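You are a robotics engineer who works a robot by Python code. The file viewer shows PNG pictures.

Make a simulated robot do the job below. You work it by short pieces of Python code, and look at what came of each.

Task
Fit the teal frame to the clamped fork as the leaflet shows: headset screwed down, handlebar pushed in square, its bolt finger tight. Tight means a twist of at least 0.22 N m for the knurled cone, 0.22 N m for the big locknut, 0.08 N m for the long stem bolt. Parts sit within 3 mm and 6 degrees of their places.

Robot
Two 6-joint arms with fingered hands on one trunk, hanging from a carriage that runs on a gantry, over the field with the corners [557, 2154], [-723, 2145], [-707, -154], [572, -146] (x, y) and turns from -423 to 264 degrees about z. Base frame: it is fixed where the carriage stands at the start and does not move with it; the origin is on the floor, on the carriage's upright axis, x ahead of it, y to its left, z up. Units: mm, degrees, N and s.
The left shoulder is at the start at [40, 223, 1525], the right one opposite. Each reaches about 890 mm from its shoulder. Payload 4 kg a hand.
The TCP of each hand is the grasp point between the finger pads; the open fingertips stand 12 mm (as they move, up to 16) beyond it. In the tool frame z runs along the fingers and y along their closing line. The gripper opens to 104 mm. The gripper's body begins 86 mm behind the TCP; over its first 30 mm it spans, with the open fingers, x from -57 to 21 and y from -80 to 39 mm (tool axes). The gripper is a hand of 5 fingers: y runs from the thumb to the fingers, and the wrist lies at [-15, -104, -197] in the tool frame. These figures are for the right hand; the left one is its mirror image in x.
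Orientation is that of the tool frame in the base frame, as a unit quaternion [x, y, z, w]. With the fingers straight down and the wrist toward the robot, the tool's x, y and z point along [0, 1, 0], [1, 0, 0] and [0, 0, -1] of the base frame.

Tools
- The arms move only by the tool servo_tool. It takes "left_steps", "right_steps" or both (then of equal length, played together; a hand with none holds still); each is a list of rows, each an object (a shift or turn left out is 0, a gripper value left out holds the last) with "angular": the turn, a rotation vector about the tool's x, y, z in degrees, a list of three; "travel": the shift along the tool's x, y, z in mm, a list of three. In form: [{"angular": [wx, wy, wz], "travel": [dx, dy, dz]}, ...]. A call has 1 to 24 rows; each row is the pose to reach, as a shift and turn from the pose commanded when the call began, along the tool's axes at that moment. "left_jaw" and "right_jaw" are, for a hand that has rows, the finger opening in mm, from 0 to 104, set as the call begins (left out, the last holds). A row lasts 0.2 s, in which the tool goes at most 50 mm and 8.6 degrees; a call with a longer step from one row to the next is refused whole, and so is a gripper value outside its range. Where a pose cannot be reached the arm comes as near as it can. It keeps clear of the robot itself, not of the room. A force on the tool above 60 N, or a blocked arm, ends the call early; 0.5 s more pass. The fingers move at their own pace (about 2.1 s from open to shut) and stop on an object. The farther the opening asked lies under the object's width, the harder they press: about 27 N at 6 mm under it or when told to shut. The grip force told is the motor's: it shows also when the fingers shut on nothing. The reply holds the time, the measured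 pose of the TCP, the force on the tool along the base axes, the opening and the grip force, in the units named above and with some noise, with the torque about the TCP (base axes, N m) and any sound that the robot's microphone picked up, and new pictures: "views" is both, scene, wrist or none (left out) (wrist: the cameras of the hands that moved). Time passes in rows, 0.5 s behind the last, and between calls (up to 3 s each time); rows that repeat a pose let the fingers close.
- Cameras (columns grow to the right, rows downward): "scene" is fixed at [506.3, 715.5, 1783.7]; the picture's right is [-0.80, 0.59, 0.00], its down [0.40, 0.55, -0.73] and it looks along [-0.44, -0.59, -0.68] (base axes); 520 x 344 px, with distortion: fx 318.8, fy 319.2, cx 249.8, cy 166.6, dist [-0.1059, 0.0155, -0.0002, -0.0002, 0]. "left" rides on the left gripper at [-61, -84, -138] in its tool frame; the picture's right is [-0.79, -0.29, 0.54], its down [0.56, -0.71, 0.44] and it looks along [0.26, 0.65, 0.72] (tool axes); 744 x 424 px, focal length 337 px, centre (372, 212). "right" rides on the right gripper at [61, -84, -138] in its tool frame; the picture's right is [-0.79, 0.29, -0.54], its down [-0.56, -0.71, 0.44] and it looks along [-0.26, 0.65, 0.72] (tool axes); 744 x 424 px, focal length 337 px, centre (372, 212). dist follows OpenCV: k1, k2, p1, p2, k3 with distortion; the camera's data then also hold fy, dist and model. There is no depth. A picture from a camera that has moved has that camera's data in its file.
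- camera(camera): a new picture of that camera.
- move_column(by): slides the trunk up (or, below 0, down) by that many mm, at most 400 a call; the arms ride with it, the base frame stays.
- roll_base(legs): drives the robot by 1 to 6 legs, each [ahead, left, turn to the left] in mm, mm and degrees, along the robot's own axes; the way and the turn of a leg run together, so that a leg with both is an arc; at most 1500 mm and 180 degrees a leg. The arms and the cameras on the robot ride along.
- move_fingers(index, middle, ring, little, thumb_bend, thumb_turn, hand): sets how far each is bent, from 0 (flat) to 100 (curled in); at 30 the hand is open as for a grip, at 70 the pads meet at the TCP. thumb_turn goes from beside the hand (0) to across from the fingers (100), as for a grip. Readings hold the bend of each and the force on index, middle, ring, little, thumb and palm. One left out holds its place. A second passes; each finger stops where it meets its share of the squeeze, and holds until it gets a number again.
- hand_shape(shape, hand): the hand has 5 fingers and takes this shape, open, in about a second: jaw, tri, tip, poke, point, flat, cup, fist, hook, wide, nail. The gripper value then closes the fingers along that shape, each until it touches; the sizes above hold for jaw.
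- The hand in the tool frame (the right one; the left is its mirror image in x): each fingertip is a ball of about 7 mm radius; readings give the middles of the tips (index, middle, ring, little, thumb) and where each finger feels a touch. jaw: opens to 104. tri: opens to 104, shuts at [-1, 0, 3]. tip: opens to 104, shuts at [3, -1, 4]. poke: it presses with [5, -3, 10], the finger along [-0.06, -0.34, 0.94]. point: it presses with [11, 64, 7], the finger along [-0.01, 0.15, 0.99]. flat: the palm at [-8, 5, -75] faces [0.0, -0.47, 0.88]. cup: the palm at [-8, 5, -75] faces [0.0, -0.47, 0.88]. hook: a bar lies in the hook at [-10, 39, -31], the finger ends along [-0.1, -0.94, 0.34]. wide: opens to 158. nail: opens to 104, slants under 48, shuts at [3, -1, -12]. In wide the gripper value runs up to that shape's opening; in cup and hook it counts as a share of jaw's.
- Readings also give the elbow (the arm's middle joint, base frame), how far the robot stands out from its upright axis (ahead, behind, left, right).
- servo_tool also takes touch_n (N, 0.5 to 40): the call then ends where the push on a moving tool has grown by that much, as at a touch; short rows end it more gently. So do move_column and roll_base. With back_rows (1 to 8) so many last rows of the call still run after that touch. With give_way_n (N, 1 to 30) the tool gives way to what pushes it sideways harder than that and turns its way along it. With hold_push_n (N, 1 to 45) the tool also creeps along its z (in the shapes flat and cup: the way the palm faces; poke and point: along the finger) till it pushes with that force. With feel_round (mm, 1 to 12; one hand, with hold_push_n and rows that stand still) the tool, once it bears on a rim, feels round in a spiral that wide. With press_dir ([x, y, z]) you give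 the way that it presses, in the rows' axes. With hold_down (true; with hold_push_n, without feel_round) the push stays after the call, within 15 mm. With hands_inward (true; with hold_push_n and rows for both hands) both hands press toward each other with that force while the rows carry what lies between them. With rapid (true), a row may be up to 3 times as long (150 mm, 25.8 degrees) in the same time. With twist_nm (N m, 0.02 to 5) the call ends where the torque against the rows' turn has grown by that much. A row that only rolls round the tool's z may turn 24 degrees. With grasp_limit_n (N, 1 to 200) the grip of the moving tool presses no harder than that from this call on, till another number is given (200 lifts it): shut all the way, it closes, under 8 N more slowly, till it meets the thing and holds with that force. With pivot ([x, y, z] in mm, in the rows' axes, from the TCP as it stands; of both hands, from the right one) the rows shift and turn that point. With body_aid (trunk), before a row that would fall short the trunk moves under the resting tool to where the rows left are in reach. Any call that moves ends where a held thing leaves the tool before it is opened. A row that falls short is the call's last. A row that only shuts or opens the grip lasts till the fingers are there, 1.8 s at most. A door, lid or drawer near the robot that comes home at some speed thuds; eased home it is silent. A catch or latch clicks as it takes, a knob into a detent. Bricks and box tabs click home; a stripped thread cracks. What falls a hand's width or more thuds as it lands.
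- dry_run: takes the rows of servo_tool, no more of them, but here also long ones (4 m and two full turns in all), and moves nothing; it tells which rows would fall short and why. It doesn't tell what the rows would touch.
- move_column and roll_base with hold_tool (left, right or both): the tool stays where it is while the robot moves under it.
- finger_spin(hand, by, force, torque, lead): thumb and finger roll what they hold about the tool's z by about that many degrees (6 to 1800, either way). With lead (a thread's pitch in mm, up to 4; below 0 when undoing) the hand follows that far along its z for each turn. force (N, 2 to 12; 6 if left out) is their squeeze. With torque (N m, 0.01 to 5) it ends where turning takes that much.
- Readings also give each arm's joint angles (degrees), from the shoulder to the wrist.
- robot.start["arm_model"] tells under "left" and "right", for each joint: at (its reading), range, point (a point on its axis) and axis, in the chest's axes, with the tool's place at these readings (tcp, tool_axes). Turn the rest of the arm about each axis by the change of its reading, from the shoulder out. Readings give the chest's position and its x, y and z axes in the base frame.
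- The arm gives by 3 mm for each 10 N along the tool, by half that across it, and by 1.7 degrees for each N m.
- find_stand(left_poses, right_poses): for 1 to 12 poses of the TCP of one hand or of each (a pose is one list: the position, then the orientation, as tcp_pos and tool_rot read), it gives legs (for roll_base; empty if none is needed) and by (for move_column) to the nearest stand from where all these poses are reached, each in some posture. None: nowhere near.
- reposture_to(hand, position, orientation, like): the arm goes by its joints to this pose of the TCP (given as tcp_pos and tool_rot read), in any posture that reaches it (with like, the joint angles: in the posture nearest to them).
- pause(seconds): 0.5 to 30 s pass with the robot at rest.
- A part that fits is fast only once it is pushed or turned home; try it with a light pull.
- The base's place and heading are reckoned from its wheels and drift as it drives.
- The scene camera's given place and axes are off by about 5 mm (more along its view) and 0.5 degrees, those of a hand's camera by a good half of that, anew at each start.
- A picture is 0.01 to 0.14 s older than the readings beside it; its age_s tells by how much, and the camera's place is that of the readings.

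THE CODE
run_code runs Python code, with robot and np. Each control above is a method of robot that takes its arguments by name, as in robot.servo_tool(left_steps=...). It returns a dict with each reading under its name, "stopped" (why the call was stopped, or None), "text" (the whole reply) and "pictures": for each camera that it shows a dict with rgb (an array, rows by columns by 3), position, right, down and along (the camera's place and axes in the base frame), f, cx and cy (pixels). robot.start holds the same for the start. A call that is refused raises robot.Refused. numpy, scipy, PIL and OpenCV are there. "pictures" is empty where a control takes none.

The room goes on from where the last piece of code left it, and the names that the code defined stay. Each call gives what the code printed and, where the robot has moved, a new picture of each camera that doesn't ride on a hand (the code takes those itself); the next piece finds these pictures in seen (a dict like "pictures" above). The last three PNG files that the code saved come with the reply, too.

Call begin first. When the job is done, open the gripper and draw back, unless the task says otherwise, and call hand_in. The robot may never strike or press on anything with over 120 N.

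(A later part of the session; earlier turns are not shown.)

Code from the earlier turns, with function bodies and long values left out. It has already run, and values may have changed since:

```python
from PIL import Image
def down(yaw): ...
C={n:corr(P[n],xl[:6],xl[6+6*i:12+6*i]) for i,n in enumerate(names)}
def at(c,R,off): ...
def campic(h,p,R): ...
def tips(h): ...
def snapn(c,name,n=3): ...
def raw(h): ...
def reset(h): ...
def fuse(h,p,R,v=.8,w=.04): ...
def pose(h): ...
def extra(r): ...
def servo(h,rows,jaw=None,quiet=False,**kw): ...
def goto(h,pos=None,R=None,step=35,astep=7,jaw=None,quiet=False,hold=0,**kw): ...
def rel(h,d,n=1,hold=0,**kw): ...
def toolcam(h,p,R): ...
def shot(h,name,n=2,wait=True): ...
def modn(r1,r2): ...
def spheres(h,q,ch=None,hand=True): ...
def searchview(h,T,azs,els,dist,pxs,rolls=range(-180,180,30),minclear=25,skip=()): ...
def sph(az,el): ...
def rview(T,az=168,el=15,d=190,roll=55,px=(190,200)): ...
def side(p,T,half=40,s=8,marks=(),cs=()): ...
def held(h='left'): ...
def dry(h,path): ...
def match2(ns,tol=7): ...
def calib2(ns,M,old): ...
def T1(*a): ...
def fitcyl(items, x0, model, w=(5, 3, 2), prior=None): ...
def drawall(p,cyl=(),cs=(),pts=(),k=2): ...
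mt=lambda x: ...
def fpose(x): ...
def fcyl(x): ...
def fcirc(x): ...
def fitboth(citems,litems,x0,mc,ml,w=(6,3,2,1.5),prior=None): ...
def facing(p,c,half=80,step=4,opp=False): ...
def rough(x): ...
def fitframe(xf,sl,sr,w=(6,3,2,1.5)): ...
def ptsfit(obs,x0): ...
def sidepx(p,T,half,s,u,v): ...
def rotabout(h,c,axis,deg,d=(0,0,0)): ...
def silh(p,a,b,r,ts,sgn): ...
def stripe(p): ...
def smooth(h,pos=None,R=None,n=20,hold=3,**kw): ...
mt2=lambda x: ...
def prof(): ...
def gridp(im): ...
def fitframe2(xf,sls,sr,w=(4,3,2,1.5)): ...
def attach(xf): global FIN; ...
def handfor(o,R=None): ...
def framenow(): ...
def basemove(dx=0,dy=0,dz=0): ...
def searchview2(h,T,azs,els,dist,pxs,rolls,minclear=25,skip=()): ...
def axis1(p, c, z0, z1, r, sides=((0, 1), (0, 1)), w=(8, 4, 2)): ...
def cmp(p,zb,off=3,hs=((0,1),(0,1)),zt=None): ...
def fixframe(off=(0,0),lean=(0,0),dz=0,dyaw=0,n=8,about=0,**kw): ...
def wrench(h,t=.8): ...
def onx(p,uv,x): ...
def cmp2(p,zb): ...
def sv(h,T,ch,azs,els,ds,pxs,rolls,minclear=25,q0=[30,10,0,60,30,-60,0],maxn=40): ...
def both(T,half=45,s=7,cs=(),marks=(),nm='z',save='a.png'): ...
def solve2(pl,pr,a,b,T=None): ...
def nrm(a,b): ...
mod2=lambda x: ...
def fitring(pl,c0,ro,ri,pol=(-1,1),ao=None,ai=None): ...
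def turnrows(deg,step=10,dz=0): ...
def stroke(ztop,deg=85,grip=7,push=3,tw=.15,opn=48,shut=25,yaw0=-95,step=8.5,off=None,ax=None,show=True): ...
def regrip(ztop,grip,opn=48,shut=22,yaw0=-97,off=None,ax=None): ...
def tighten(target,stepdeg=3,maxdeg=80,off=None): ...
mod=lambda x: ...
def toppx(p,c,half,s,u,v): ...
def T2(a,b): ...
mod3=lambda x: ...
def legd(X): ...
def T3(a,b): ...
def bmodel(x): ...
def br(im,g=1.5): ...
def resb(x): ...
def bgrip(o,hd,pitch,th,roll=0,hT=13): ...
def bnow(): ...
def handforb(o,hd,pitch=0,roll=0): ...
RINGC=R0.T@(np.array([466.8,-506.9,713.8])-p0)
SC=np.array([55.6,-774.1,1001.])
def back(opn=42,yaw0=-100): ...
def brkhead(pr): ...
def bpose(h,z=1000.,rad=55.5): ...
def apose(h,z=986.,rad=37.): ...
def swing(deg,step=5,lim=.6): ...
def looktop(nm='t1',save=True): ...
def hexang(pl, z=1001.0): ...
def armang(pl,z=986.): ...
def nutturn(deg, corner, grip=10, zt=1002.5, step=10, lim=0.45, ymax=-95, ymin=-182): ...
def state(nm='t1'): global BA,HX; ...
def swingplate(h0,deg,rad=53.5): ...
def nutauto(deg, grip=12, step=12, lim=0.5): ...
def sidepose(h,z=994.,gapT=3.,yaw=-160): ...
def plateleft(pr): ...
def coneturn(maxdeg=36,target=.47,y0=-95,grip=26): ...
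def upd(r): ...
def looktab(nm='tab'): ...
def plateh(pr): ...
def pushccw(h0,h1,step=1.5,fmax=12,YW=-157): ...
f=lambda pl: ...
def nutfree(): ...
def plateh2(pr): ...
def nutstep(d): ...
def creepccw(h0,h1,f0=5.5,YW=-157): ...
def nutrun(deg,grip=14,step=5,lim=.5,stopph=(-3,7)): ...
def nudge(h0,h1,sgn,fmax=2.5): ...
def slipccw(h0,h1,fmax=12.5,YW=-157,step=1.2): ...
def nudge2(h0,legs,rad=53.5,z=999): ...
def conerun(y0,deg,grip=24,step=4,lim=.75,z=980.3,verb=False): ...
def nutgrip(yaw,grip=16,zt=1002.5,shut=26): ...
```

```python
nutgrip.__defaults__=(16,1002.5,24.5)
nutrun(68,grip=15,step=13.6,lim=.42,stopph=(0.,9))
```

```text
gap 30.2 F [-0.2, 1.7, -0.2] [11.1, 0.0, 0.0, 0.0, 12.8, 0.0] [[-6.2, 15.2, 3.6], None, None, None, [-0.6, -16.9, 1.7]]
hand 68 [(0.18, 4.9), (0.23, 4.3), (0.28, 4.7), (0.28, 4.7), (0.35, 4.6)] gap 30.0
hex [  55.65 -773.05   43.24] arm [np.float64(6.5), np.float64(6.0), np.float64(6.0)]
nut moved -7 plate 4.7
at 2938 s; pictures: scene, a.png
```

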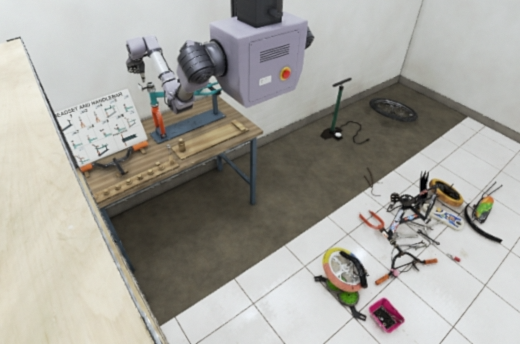

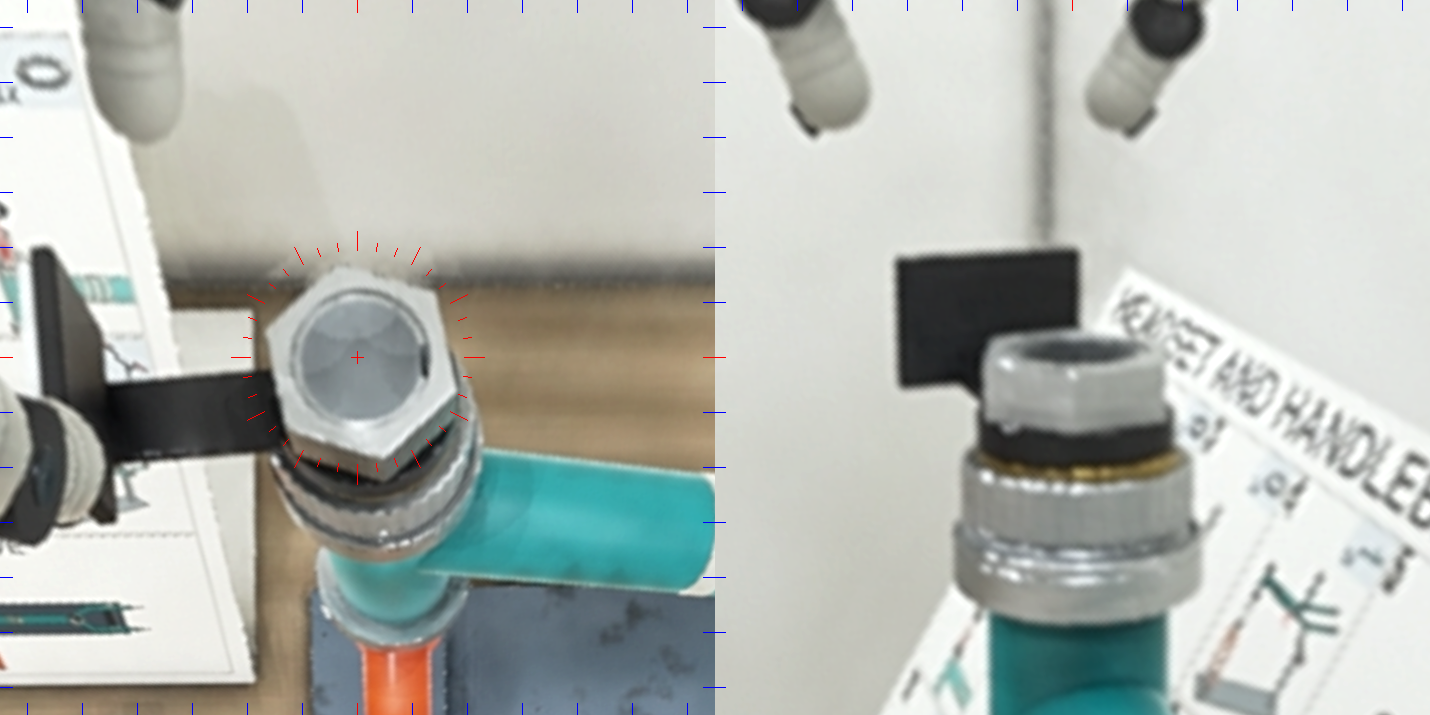

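```python
nutgrip.__defaults__=(16,1002.5,23)
nutrun(56,grip=17,step=7,lim=.47,stopph=(1.2,9))
```

```text
gap 29.1 F [0.2, 1.7, 0.5] [14.9, 0.0, 0.1, 0.1, 15.1, 0.0] [[-7.4, 15.2, 2.6], None, None, None, [0.4, -15.5, 1.4]]
hand 35 [(0.22, 4.8), (0.36, 4.1), (0.39, 4.0), (0.42, 3.9), (0.47, 3.9)] gap 28.1
hex [  56.27 -774.55   23.33] arm [np.float64(4.0), np.float64(3.5), np.float64(3.5)]
nut moved 20 plate 3.7
at 2953 s; pictures: scene, a.png
```

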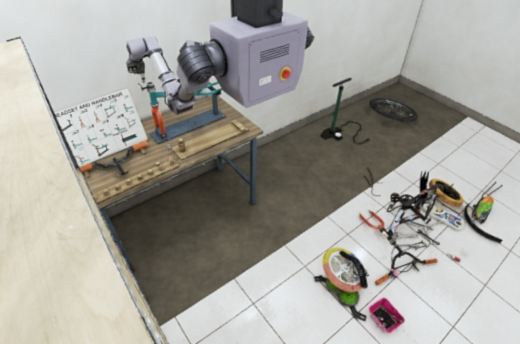

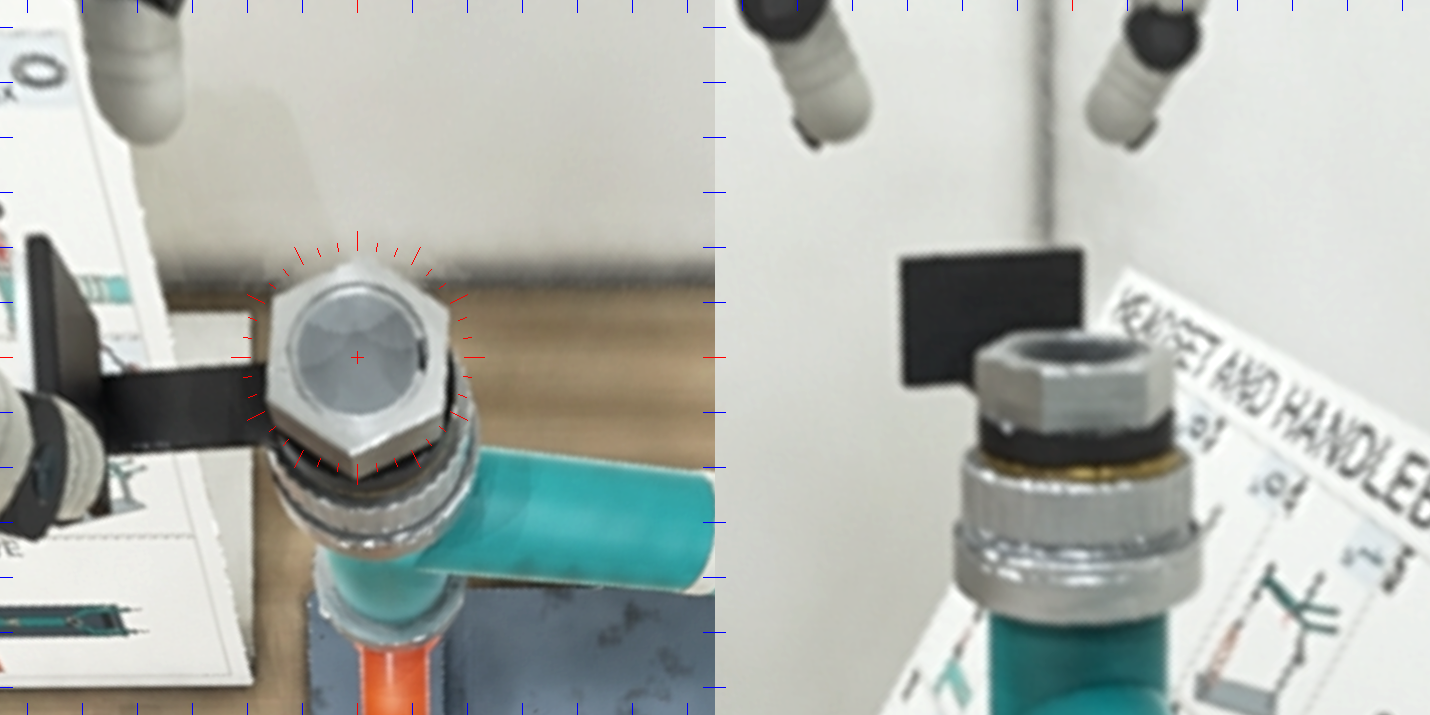

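```python
def creepcw(h0,h1,f0=6,rad=53.5,z=999):
    r=goto('left',*bpose(h0,1035,rad),jaw=54,step=25,quiet=True)
    r=goto('left',*bpose(h0,z,rad),step=6,touch_n=2,hold=1,quiet=True)
    if not r['stopped']:
        r=rel('left',[0,0,0],n=1,hold=3,jaw=43,quiet=True);h=h0;Fn=0;out=[]
        for k in range(36):
            if Fn<f0: h-=1.1;r=goto('left',*bpose(h,z,rad),step=2,hold=1,quiet=True)
            F,T=wrench('left',.5);Fn=np.linalg.norm(F);ph=plateh2(shot('right','t4',n=2,wait=False));out.append((round(float(F[1]),1),float(ph)))
            if Fn>9 or ph+.22*abs(F[1])<=h1 or abs(h-ph)>12: break
        print(out)
        r=goto('left',*bpose(ph+1,z,rad),step=2,hold=1,quiet=True)
        r=rel('left',[0,0,0],n=1,hold=2,jaw=56,quiet=True)
    r=rel('left',[0,0,35],n=4,quiet=True);r=rel('left',[0,0,0],n=1,hold=1,jaw=40,quiet=True)
    state();print(plateh(C['t1r']))
creepcw(3.7,1.2)
```

```text
[(-0.1, 3.9), (0.2, 3.4), (0.0, 2.5), (0.2, 1.5), (1.0, 1.2), (2.0, 1.1), (2.9, 0.9), (3.2, -2.0)]
hex [  55.8  -773.95   21.33] arm [np.float64(-2.5), np.float64(-2.5), np.float64(-2.0)]
-2.8
at 2972 s; pictures: scene, a.png
```

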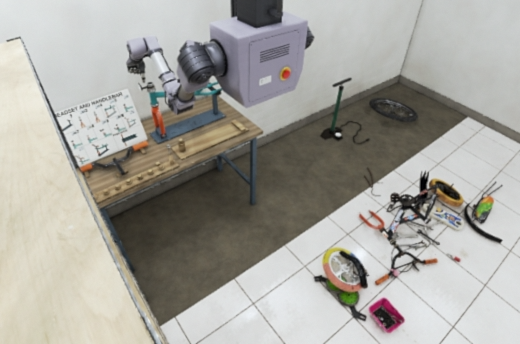

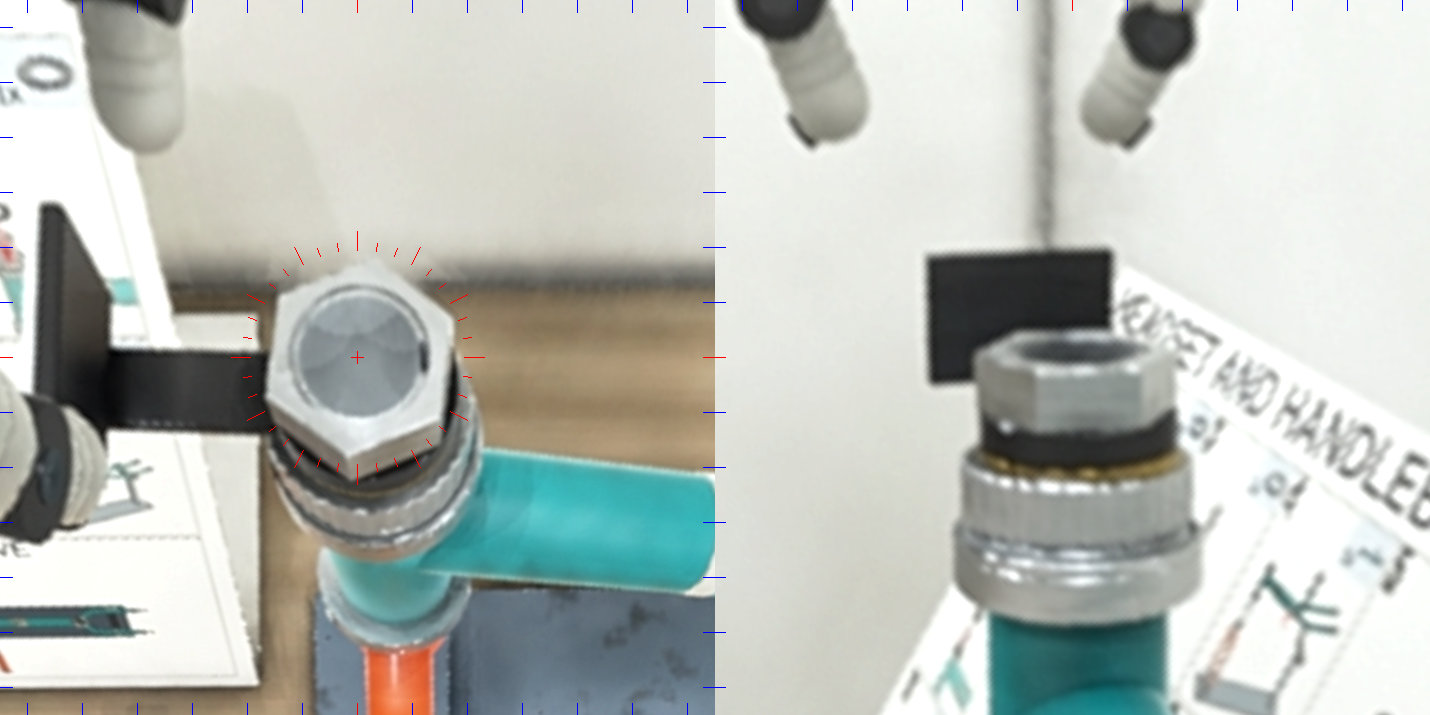

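```python
def nudge3(h0,h1,sgn,fmax=5,rad=53.5,z=999,st=.7):
    r=goto('left',*bpose(h0,1035,rad),jaw=54,step=25,quiet=True)
    r=goto('left',*bpose(h0,z,rad),step=6,touch_n=2,hold=1,quiet=True)
    if not r['stopped']:
        r=rel('left',[0,0,0],n=1,hold=3,jaw=43,quiet=True);h=h0;Fn=0;out=[]
        for k in range(30):
            if Fn<fmax: h+=sgn*st;r=goto('left',*bpose(h,z,rad),step=2,hold=1,quiet=True)
            F,T=wrench('left',.5);Fn=np.linalg.norm(F);ph=plateh2(shot('right','t4',n=2,wait=False));out.append((round(float(F[1]),1),float(ph)))
            if Fn>9 or sgn*(ph-h1)-.15*abs(F[1])>=0 or abs(h-ph)>12: break
        print(out)
        r=rel('left',[0,0,0],n=1,hold=2,jaw=60,quiet=True)
    r=rel('left',[0,0,35],n=4,quiet=True);r=rel('left',[0,0,0],n=1,hold=1,jaw=40,quiet=True)
    state();print(plateh(C['t1r']))
nudge3(-2.8,.3,1)
```

```text
[(-0.1, -2.7), (0.0, -2.7), (0.0, -2.7), (0.1, -2.8), (-0.3, -2.7), (-0.3, -2.2), (-0.7, -0.4), (-0.2, 0.2), (-0.2, 0.4)]
hex [  55.22 -773.56   23.87] arm [np.float64(1.5), np.float64(1.5), np.float64(1.5)]
0.5
at 2991 s; pictures: scene, a.png
```

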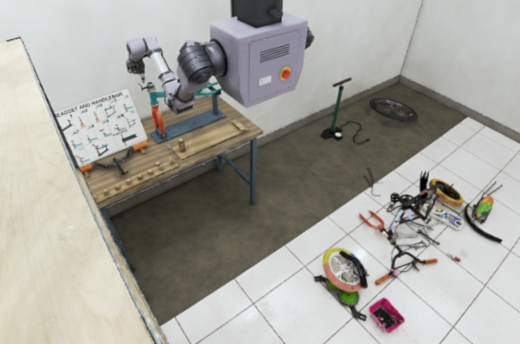

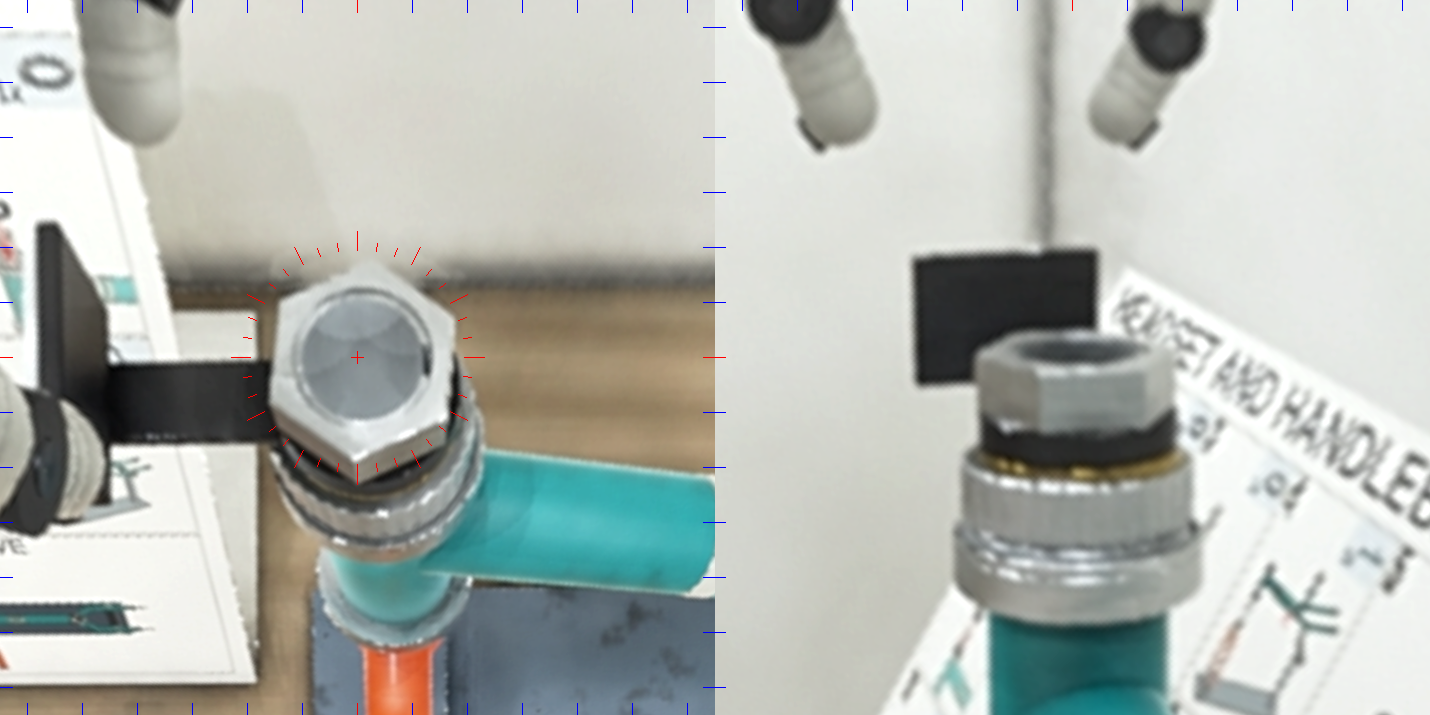

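```python
nutgrip.__defaults__=(16,1002.5,24)
HX[2]=23.
nutrun(32,grip=17,step=4,lim=.44,stopph=(-1.2,9))
im=looktab();C['tabG']=C['tab']
Image.fromarray(np.hstack([f(C['tabA']),f(C['tabG'])])).save('b.png')
r=goto('left',*at(SC+[0,0,42],down(-150),RINGC),step=25,quiet=True,jaw=40)
```

```text
gap 26.1 F [0.4, 2.4, -0.5] [12.5, 0.0, 0.0, 0.0, 14.6, 0.1] [[-7.2, 15.2, 4.1], None, None, None, [0.2, -15.5, 2.9]]
hand 20 [(0.18, 0.0), (0.27, 0.0), (0.27, -0.2), (0.41, -0.5), (0.42, -1.3)] gap 27.8
hex [  56.15 -773.91   20.  ] arm [np.float64(0.0), np.float64(-0.5), np.float64(0.0)]
nut moved 3 plate -0.7
at 3014 s; pictures: scene, a.png, b.png
```

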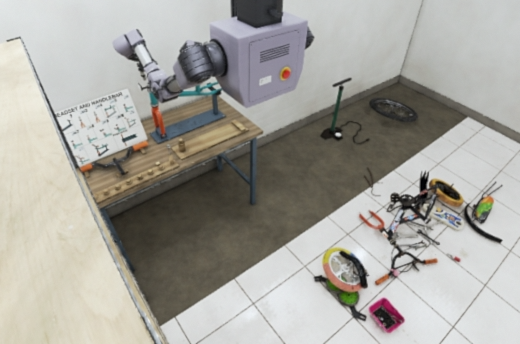

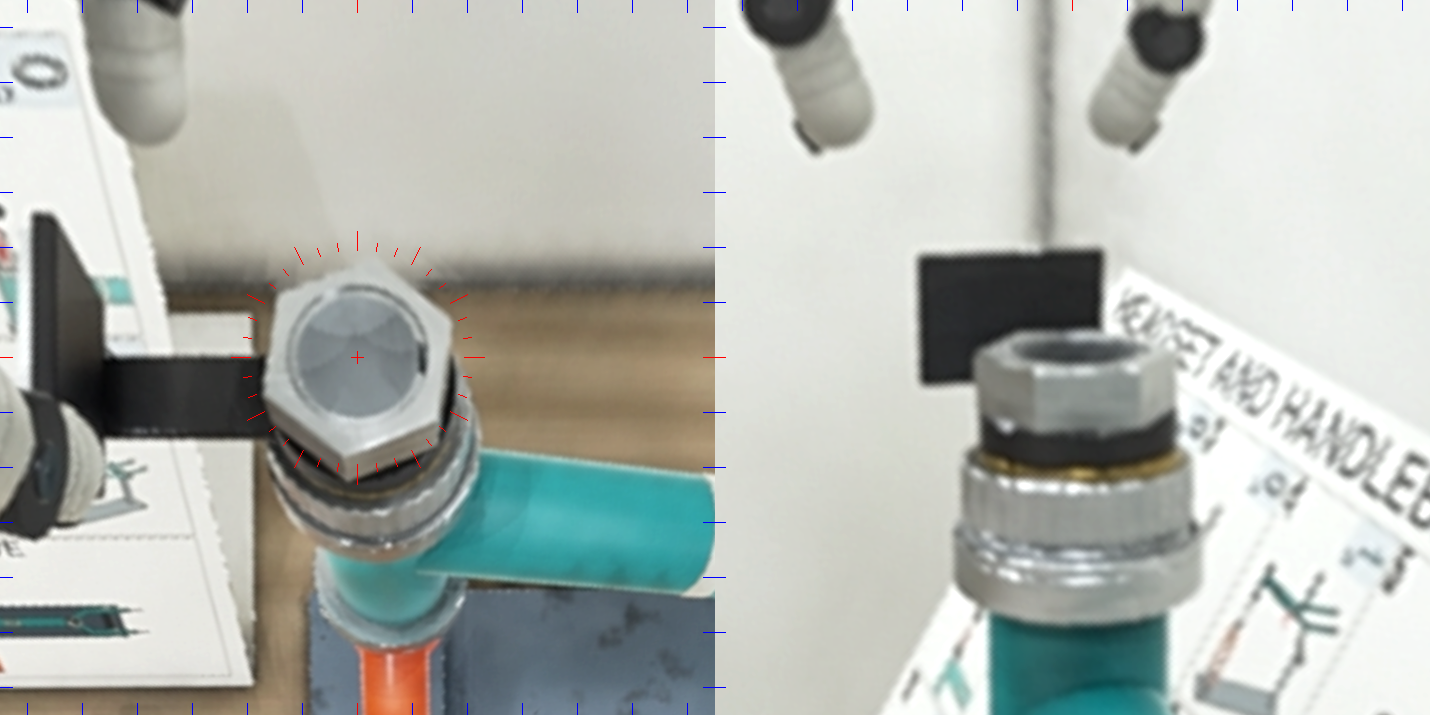

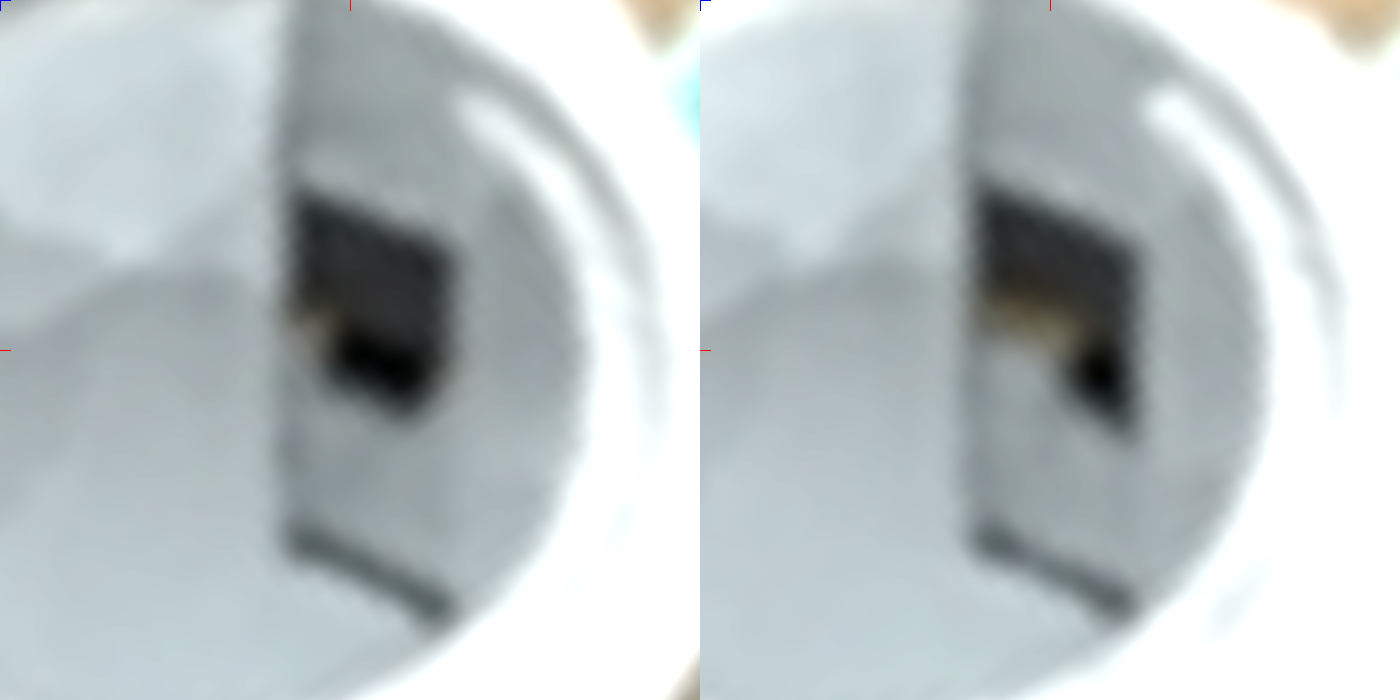

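```python
def tabpic(nm):
    im=looktab();C[nm]=C['tab']
    Image.fromarray(np.hstack([f(C['tabA']),f(C[nm])])).save('b.png')
    r=goto('left',*at(SC+[0,0,42],down(-150),RINGC),step=25,quiet=True,jaw=40)
nudge3(-0.7,-7.,-1,fmax=7.5,st=.9)
tabpic('tabH')
```

```text
[(-0.4, -0.6), (0.2, -0.7), (0.3, -1.0), (0.9, -1.2), (1.4, -1.7), (1.2, -2.6), (0.9, -4.1), (0.8, -5.2), (0.7, -5.9), (1.1, -7.0), (0.7, -7.5)]
hex [  56.65 -773.46   15.22] arm [np.float64(-6.0), np.float64(-6.5), np.float64(-6.0)]
-7.5
at 3042 s; pictures: scene, a.png, b.png
```

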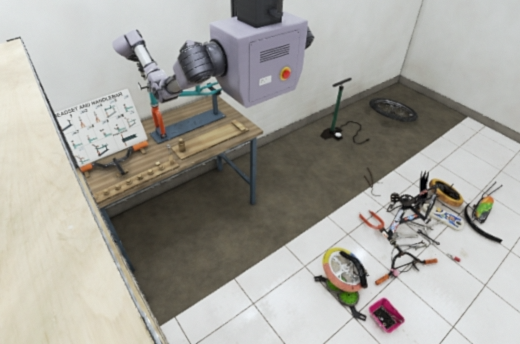

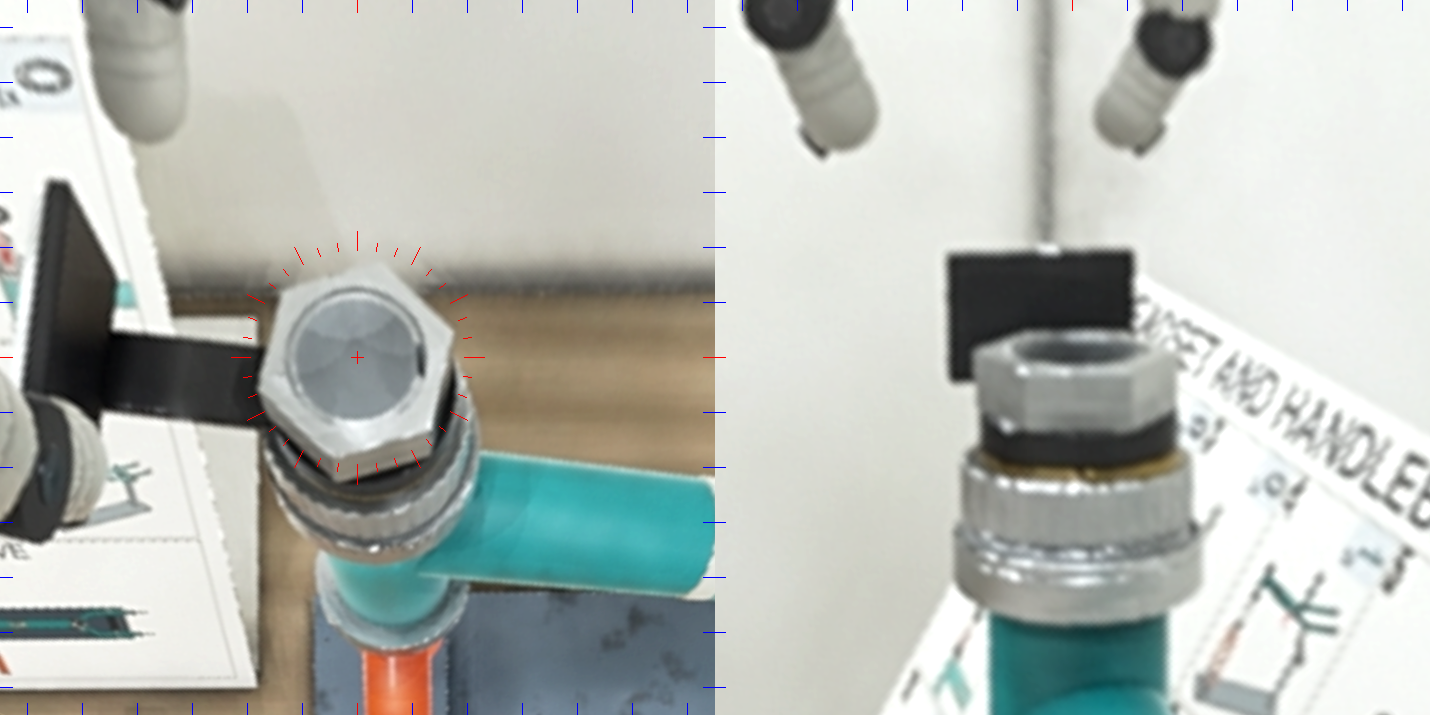

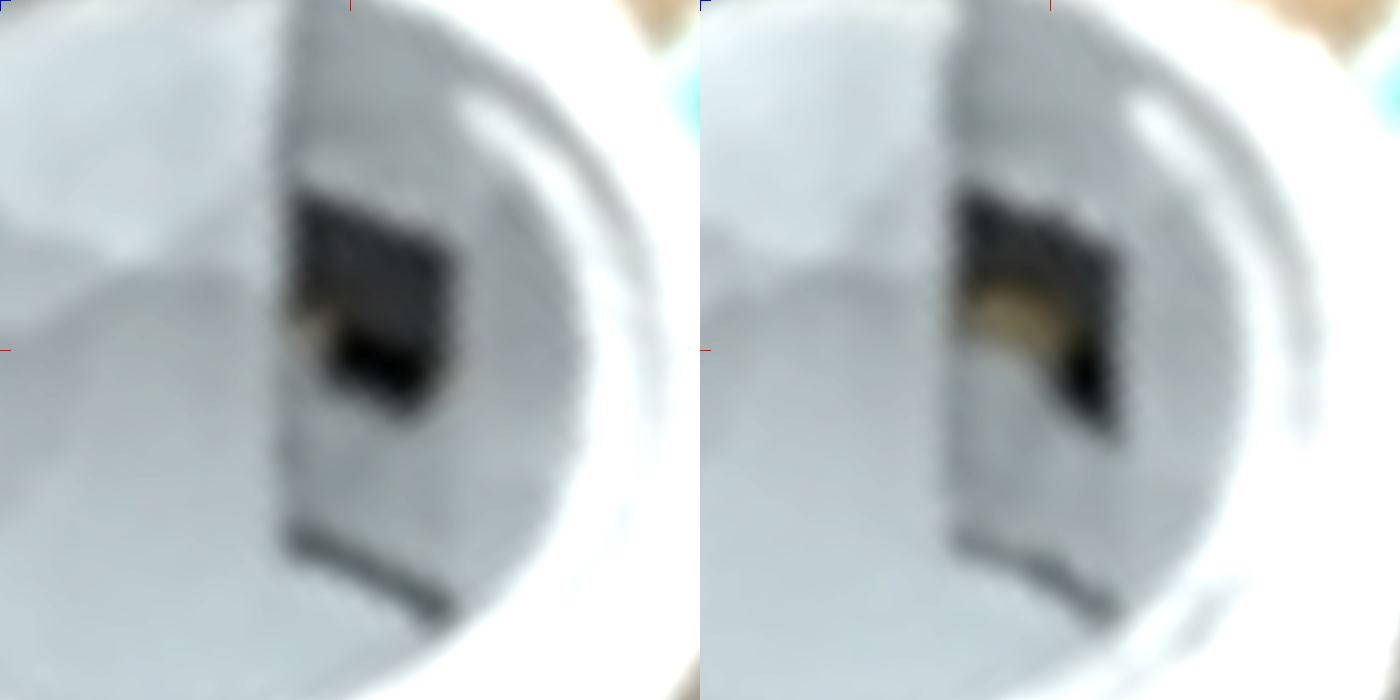

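```python
nudge3(-7.5,1.5,1,fmax=6.5,st=.9)
tabpic('tabI')
```

```text
[(-0.2, -7.4), (-0.2, -7.2), (-0.4, -7.0), (-0.3, -6.6), (-0.1, -5.7), (-0.4, -5.7), (-1.1, -5.4), (-1.9, -5.1), (-3.4, -4.5), (-4.1, -4.5), (-5.7, -3.8), (-7.2, -3.1), (-7.7, -2.8), (-7.6, -2.9), (-7.6, -2.6), (-6.4, -1.8), (-5.0, -1.8), (-2.1, -1.8), (-3.1, -1.6), (-3.1, -1.6), (-4.1, -1.2), (-1.9, -2.1), (-0.6, -2.0), (0.1, -13.5)]
hex [  56.79 -773.92    2.07] arm [np.float64(-18.5), np.float64(-19.5), np.float64(-19.5)]
-19.7
at 3084 s; pictures: scene, a.png, b.png
```

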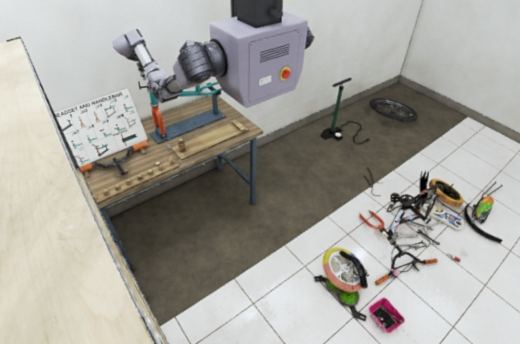

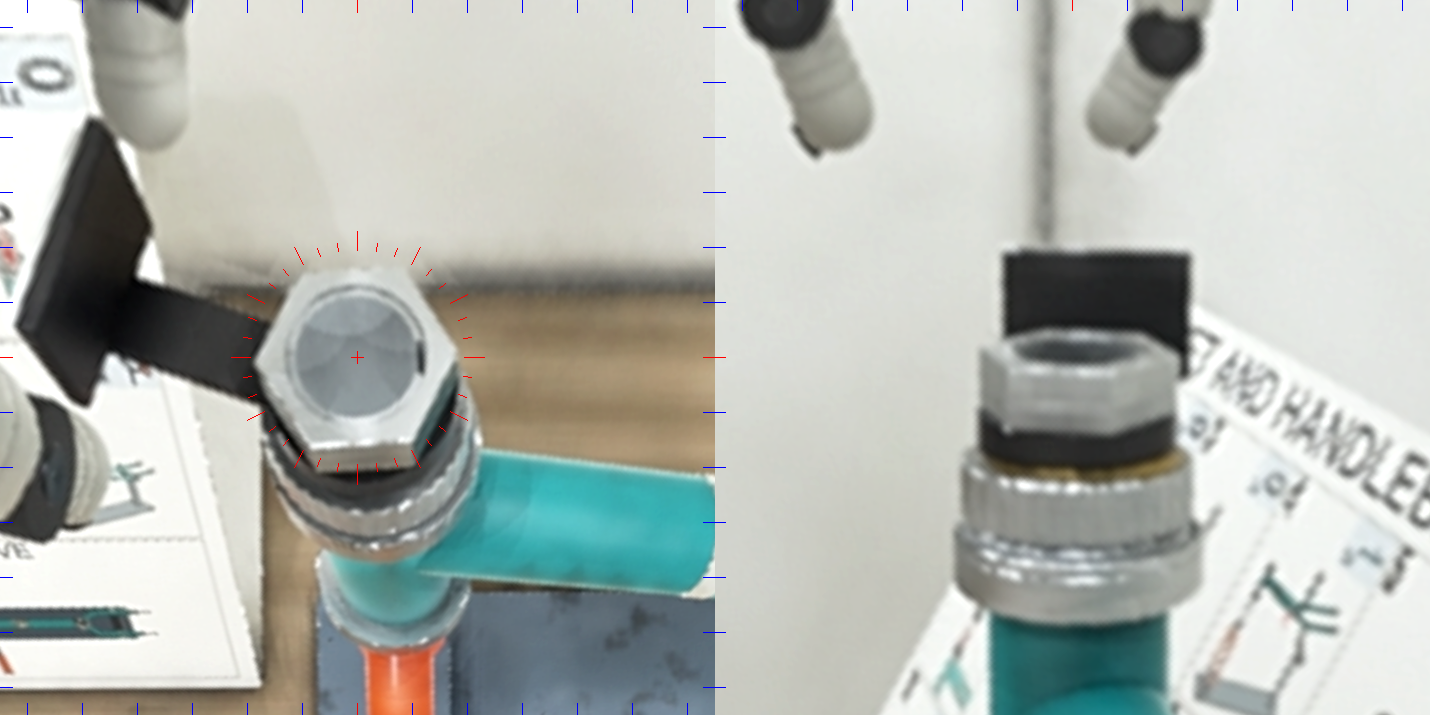

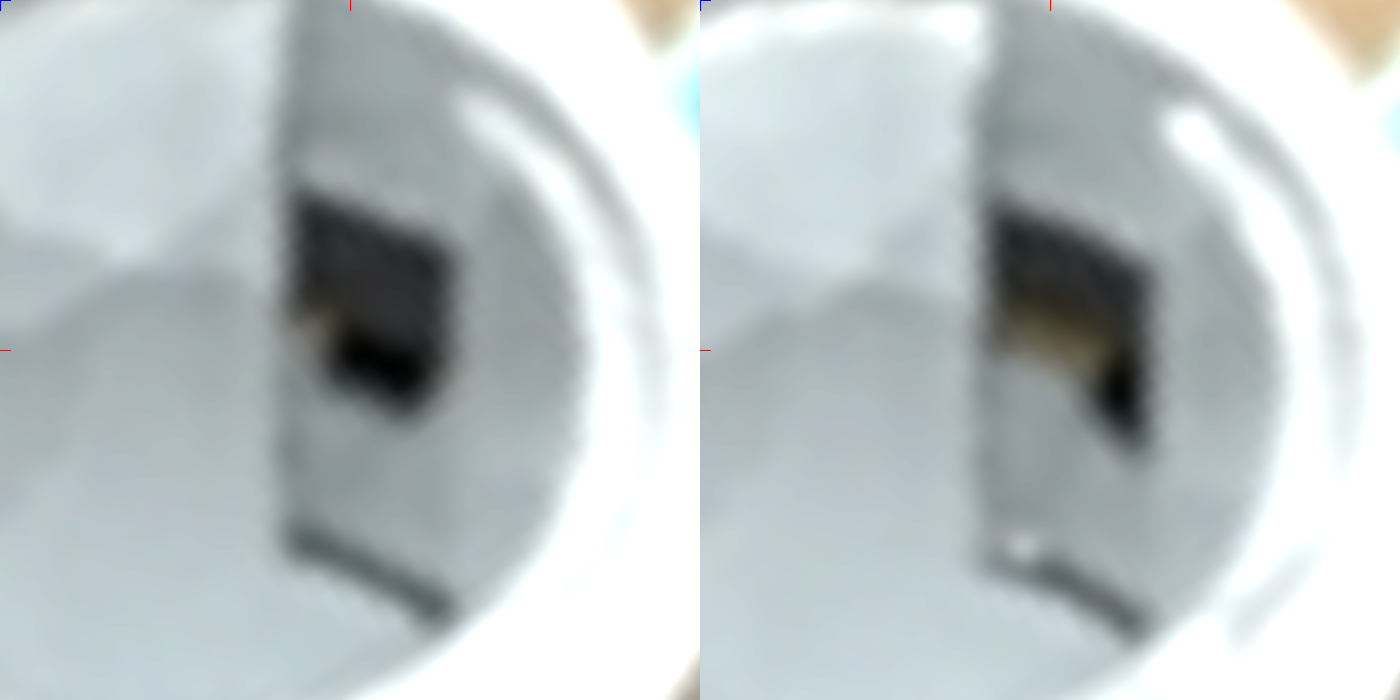

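```python
nutgrip.__defaults__=(16,1002.5,23.5)
nutrun(-60,grip=17,step=8,lim=.6,stopph=(-50,50))
nutgrip.__defaults__=(16,1002.5,24.5)
nutrun(-60,grip=15,step=10,lim=.6,stopph=(-50,50))
```

```text
gap 28.5 F [1.0, 1.4, 0.2] [13.7, 0.0, 0.1, 0.1, 15.3, 0.1] [[-7.4, 15.3, 3.5], None, None, None, [0.5, -16.1, 3.5]]
hand -48 [(-0.08, -10.7), (-0.27, -10.2), (-0.4, -6.7), (-0.48, -9.1), (-0.39, -10.6), (-0.38, -13.3)] gap 27.3
hex [  55.49 -773.93   30.59] arm [np.float64(-16.0), np.float64(-16.5), np.float64(-16.0)]
nut moved -29 plate -17.1
gap 27.0 F [2.2, 0.9, -0.4] [10.6, 0.0, 0.0, 0.1, 12.6, 0.1] [[-5.8, 14.9, 4.5], None, None, None, [-0.9, -15.8, 3.0]]
hand -60 [(-0.13, -24.3), (-0.36, -22.6), (-0.12, -16.0), (-0.13, -14.1), (0.11, -4.5), (-0.09, -8.9)] gap 27.1
hex [  57.54 -774.6    28.44] arm [np.float64(-16.0), np.float64(-16.0), np.float64(-16.0)]
nut moved 2 plate -16.6
at 3121 s; pictures: scene, a.png
```

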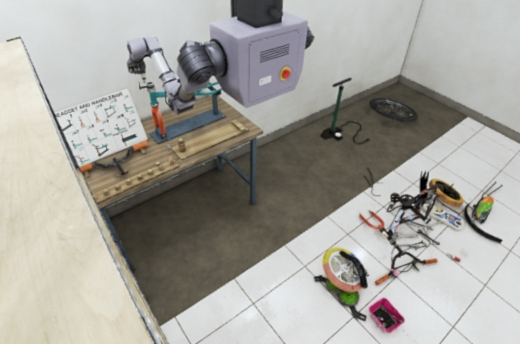

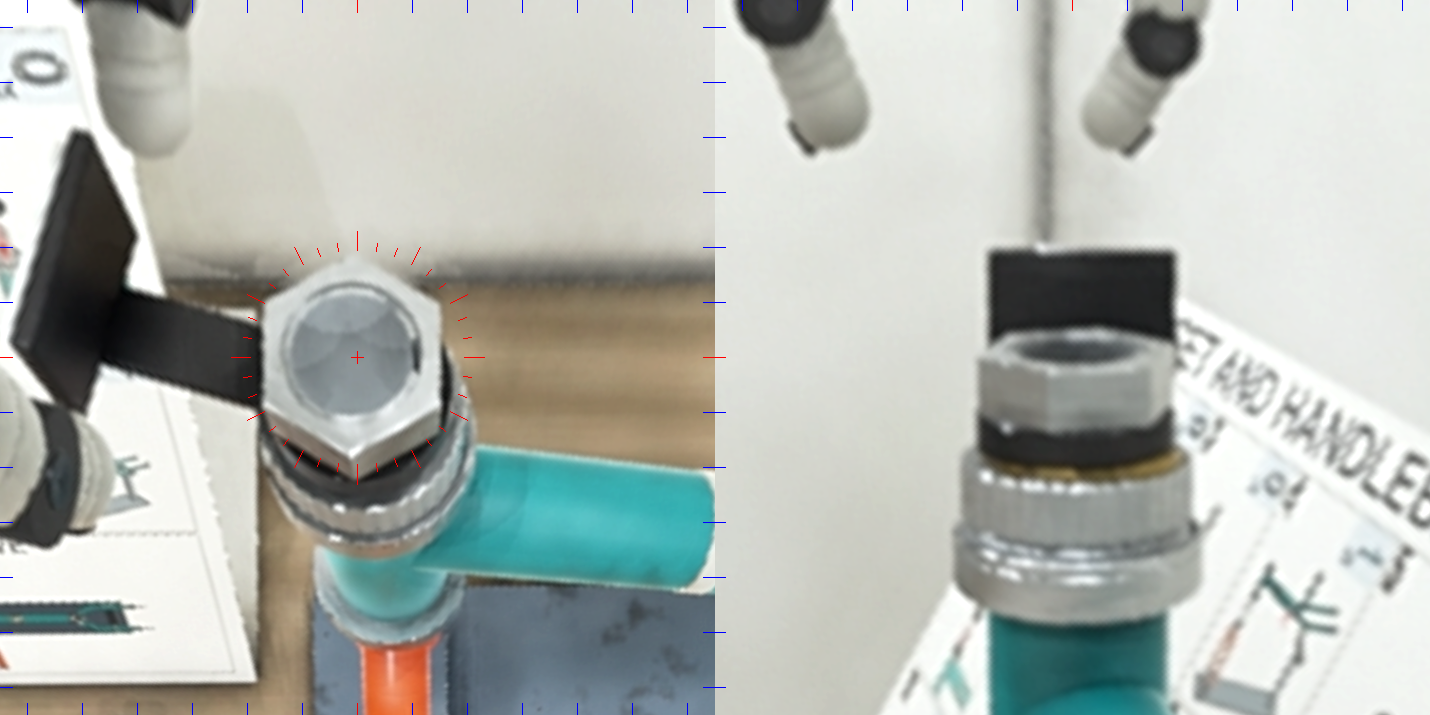

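```python
nutgrip.__defaults__=(16,1002.5,26)
nutrun(-66,grip=12,step=11,lim=.6,stopph=(-50,50))
h=plateh(C['t1r'])
nudge2(h,[(7.,1,2.5)])
tabpic('tabJ')
```

```text
gap 29.1 F [0.7, -0.4, -0.2] [8.6, 0.1, 0.0, 0.1, 10.1, 0.0] [[-7.9, 14.7, 3.8], None, None, None, [0.0, -16.6, 2.5]]
hand -66 [(-0.06, -19.2), (-0.24, -15.5), (-0.35, -32.4), (-0.32, -8.7), (-0.29, -6.1), (-0.17, -9.2)] gap 28.9
hex [  56.87 -774.23   15.01] arm [np.float64(-14.5), np.float64(-15.0), np.float64(-14.5)]
nut moved -47 plate -15.2
1 [(-0.1, 23.5)]
hex [  56.08 -774.06   20.2 ] arm [np.float64(-5.5), np.float64(-6.0), np.float64(-5.5)]
-6.1
at 3161 s; pictures: scene, a.png, b.png
```

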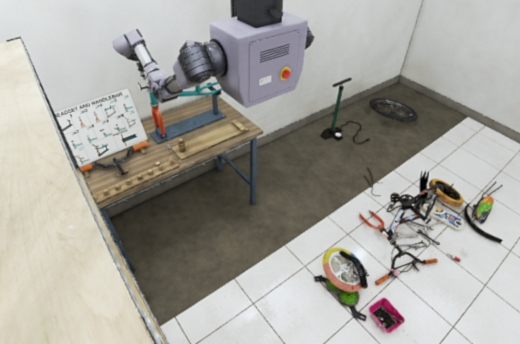

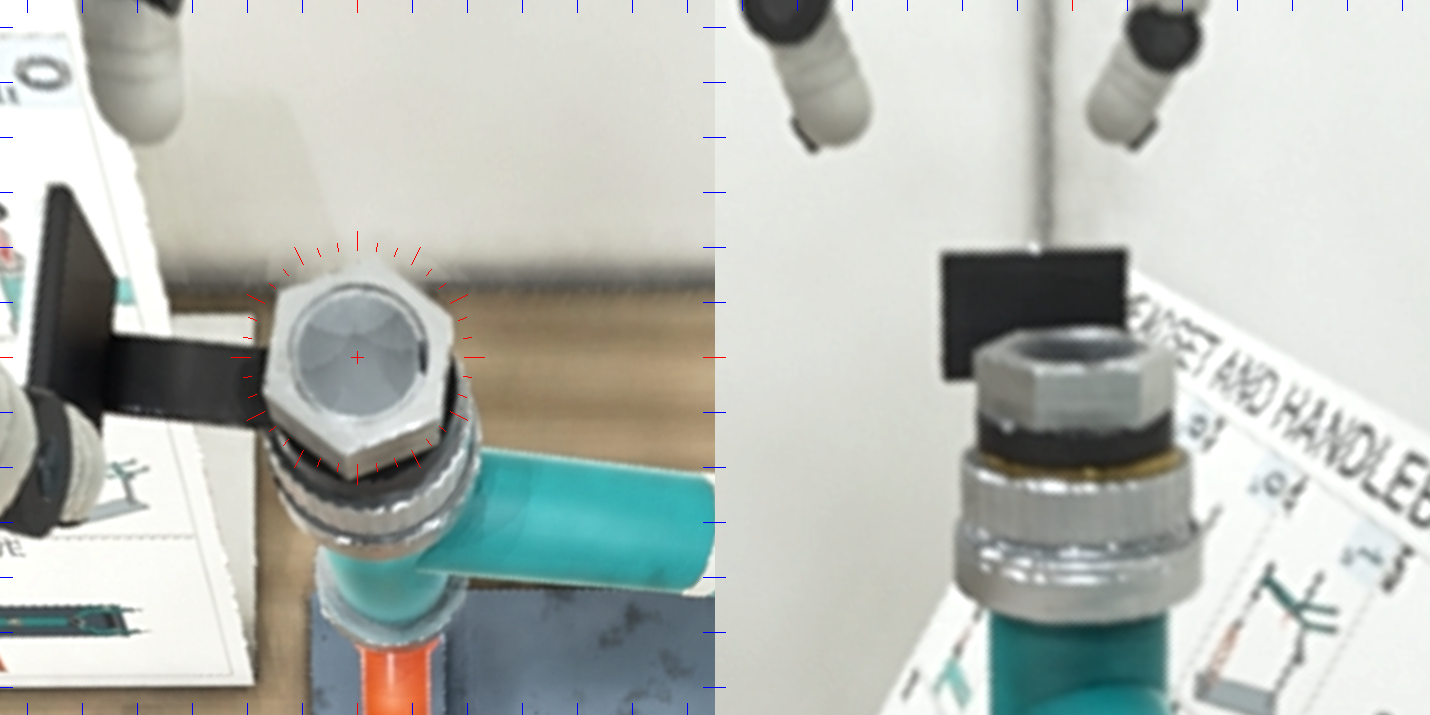

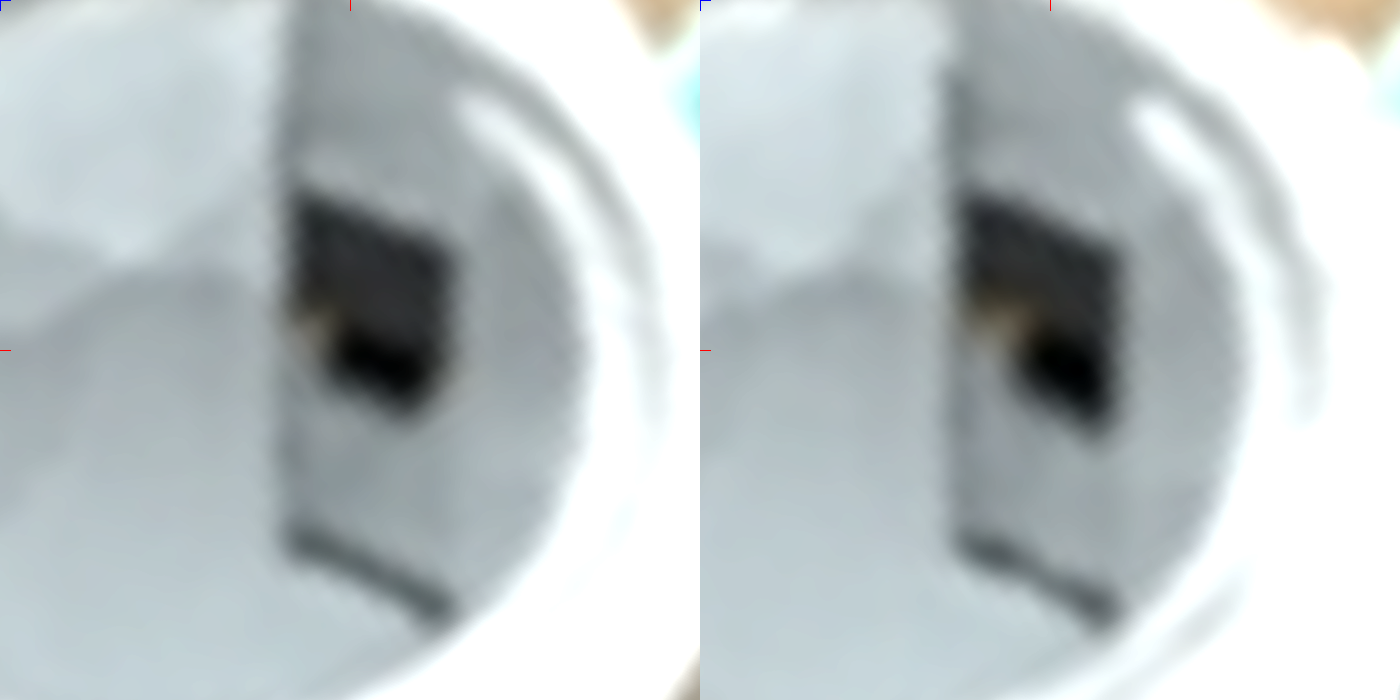

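```python
state()
nutrun(-66,grip=12,step=11,lim=.6,stopph=(-50,50))
```

```text
hex [  55.65 -774.06   22.01] arm [np.float64(-5.0), np.float64(-5.5), np.float64(-5.0)]
gap 29.6 F [-0.8, 0.6, -0.7] [10.2, 0.0, 0.0, 0.1, 9.5, 0.1] [[-6.7, 15.7, 4.7], None, None, None, [-0.6, -15.0, 1.6]]
hand -66 [(-0.06, -4.1), (-0.01, -4.2), (-0.03, -3.5), (0.03, -3.7), (0.02, -8.4), (-0.01, -10.3)] gap 25.9
hex [  56.34 -774.36   26.53] arm [np.float64(-3.0), np.float64(-3.5), np.float64(-3.0)]
nut moved -5 plate -3.9
at 3184 s; pictures: scene, a.png
```

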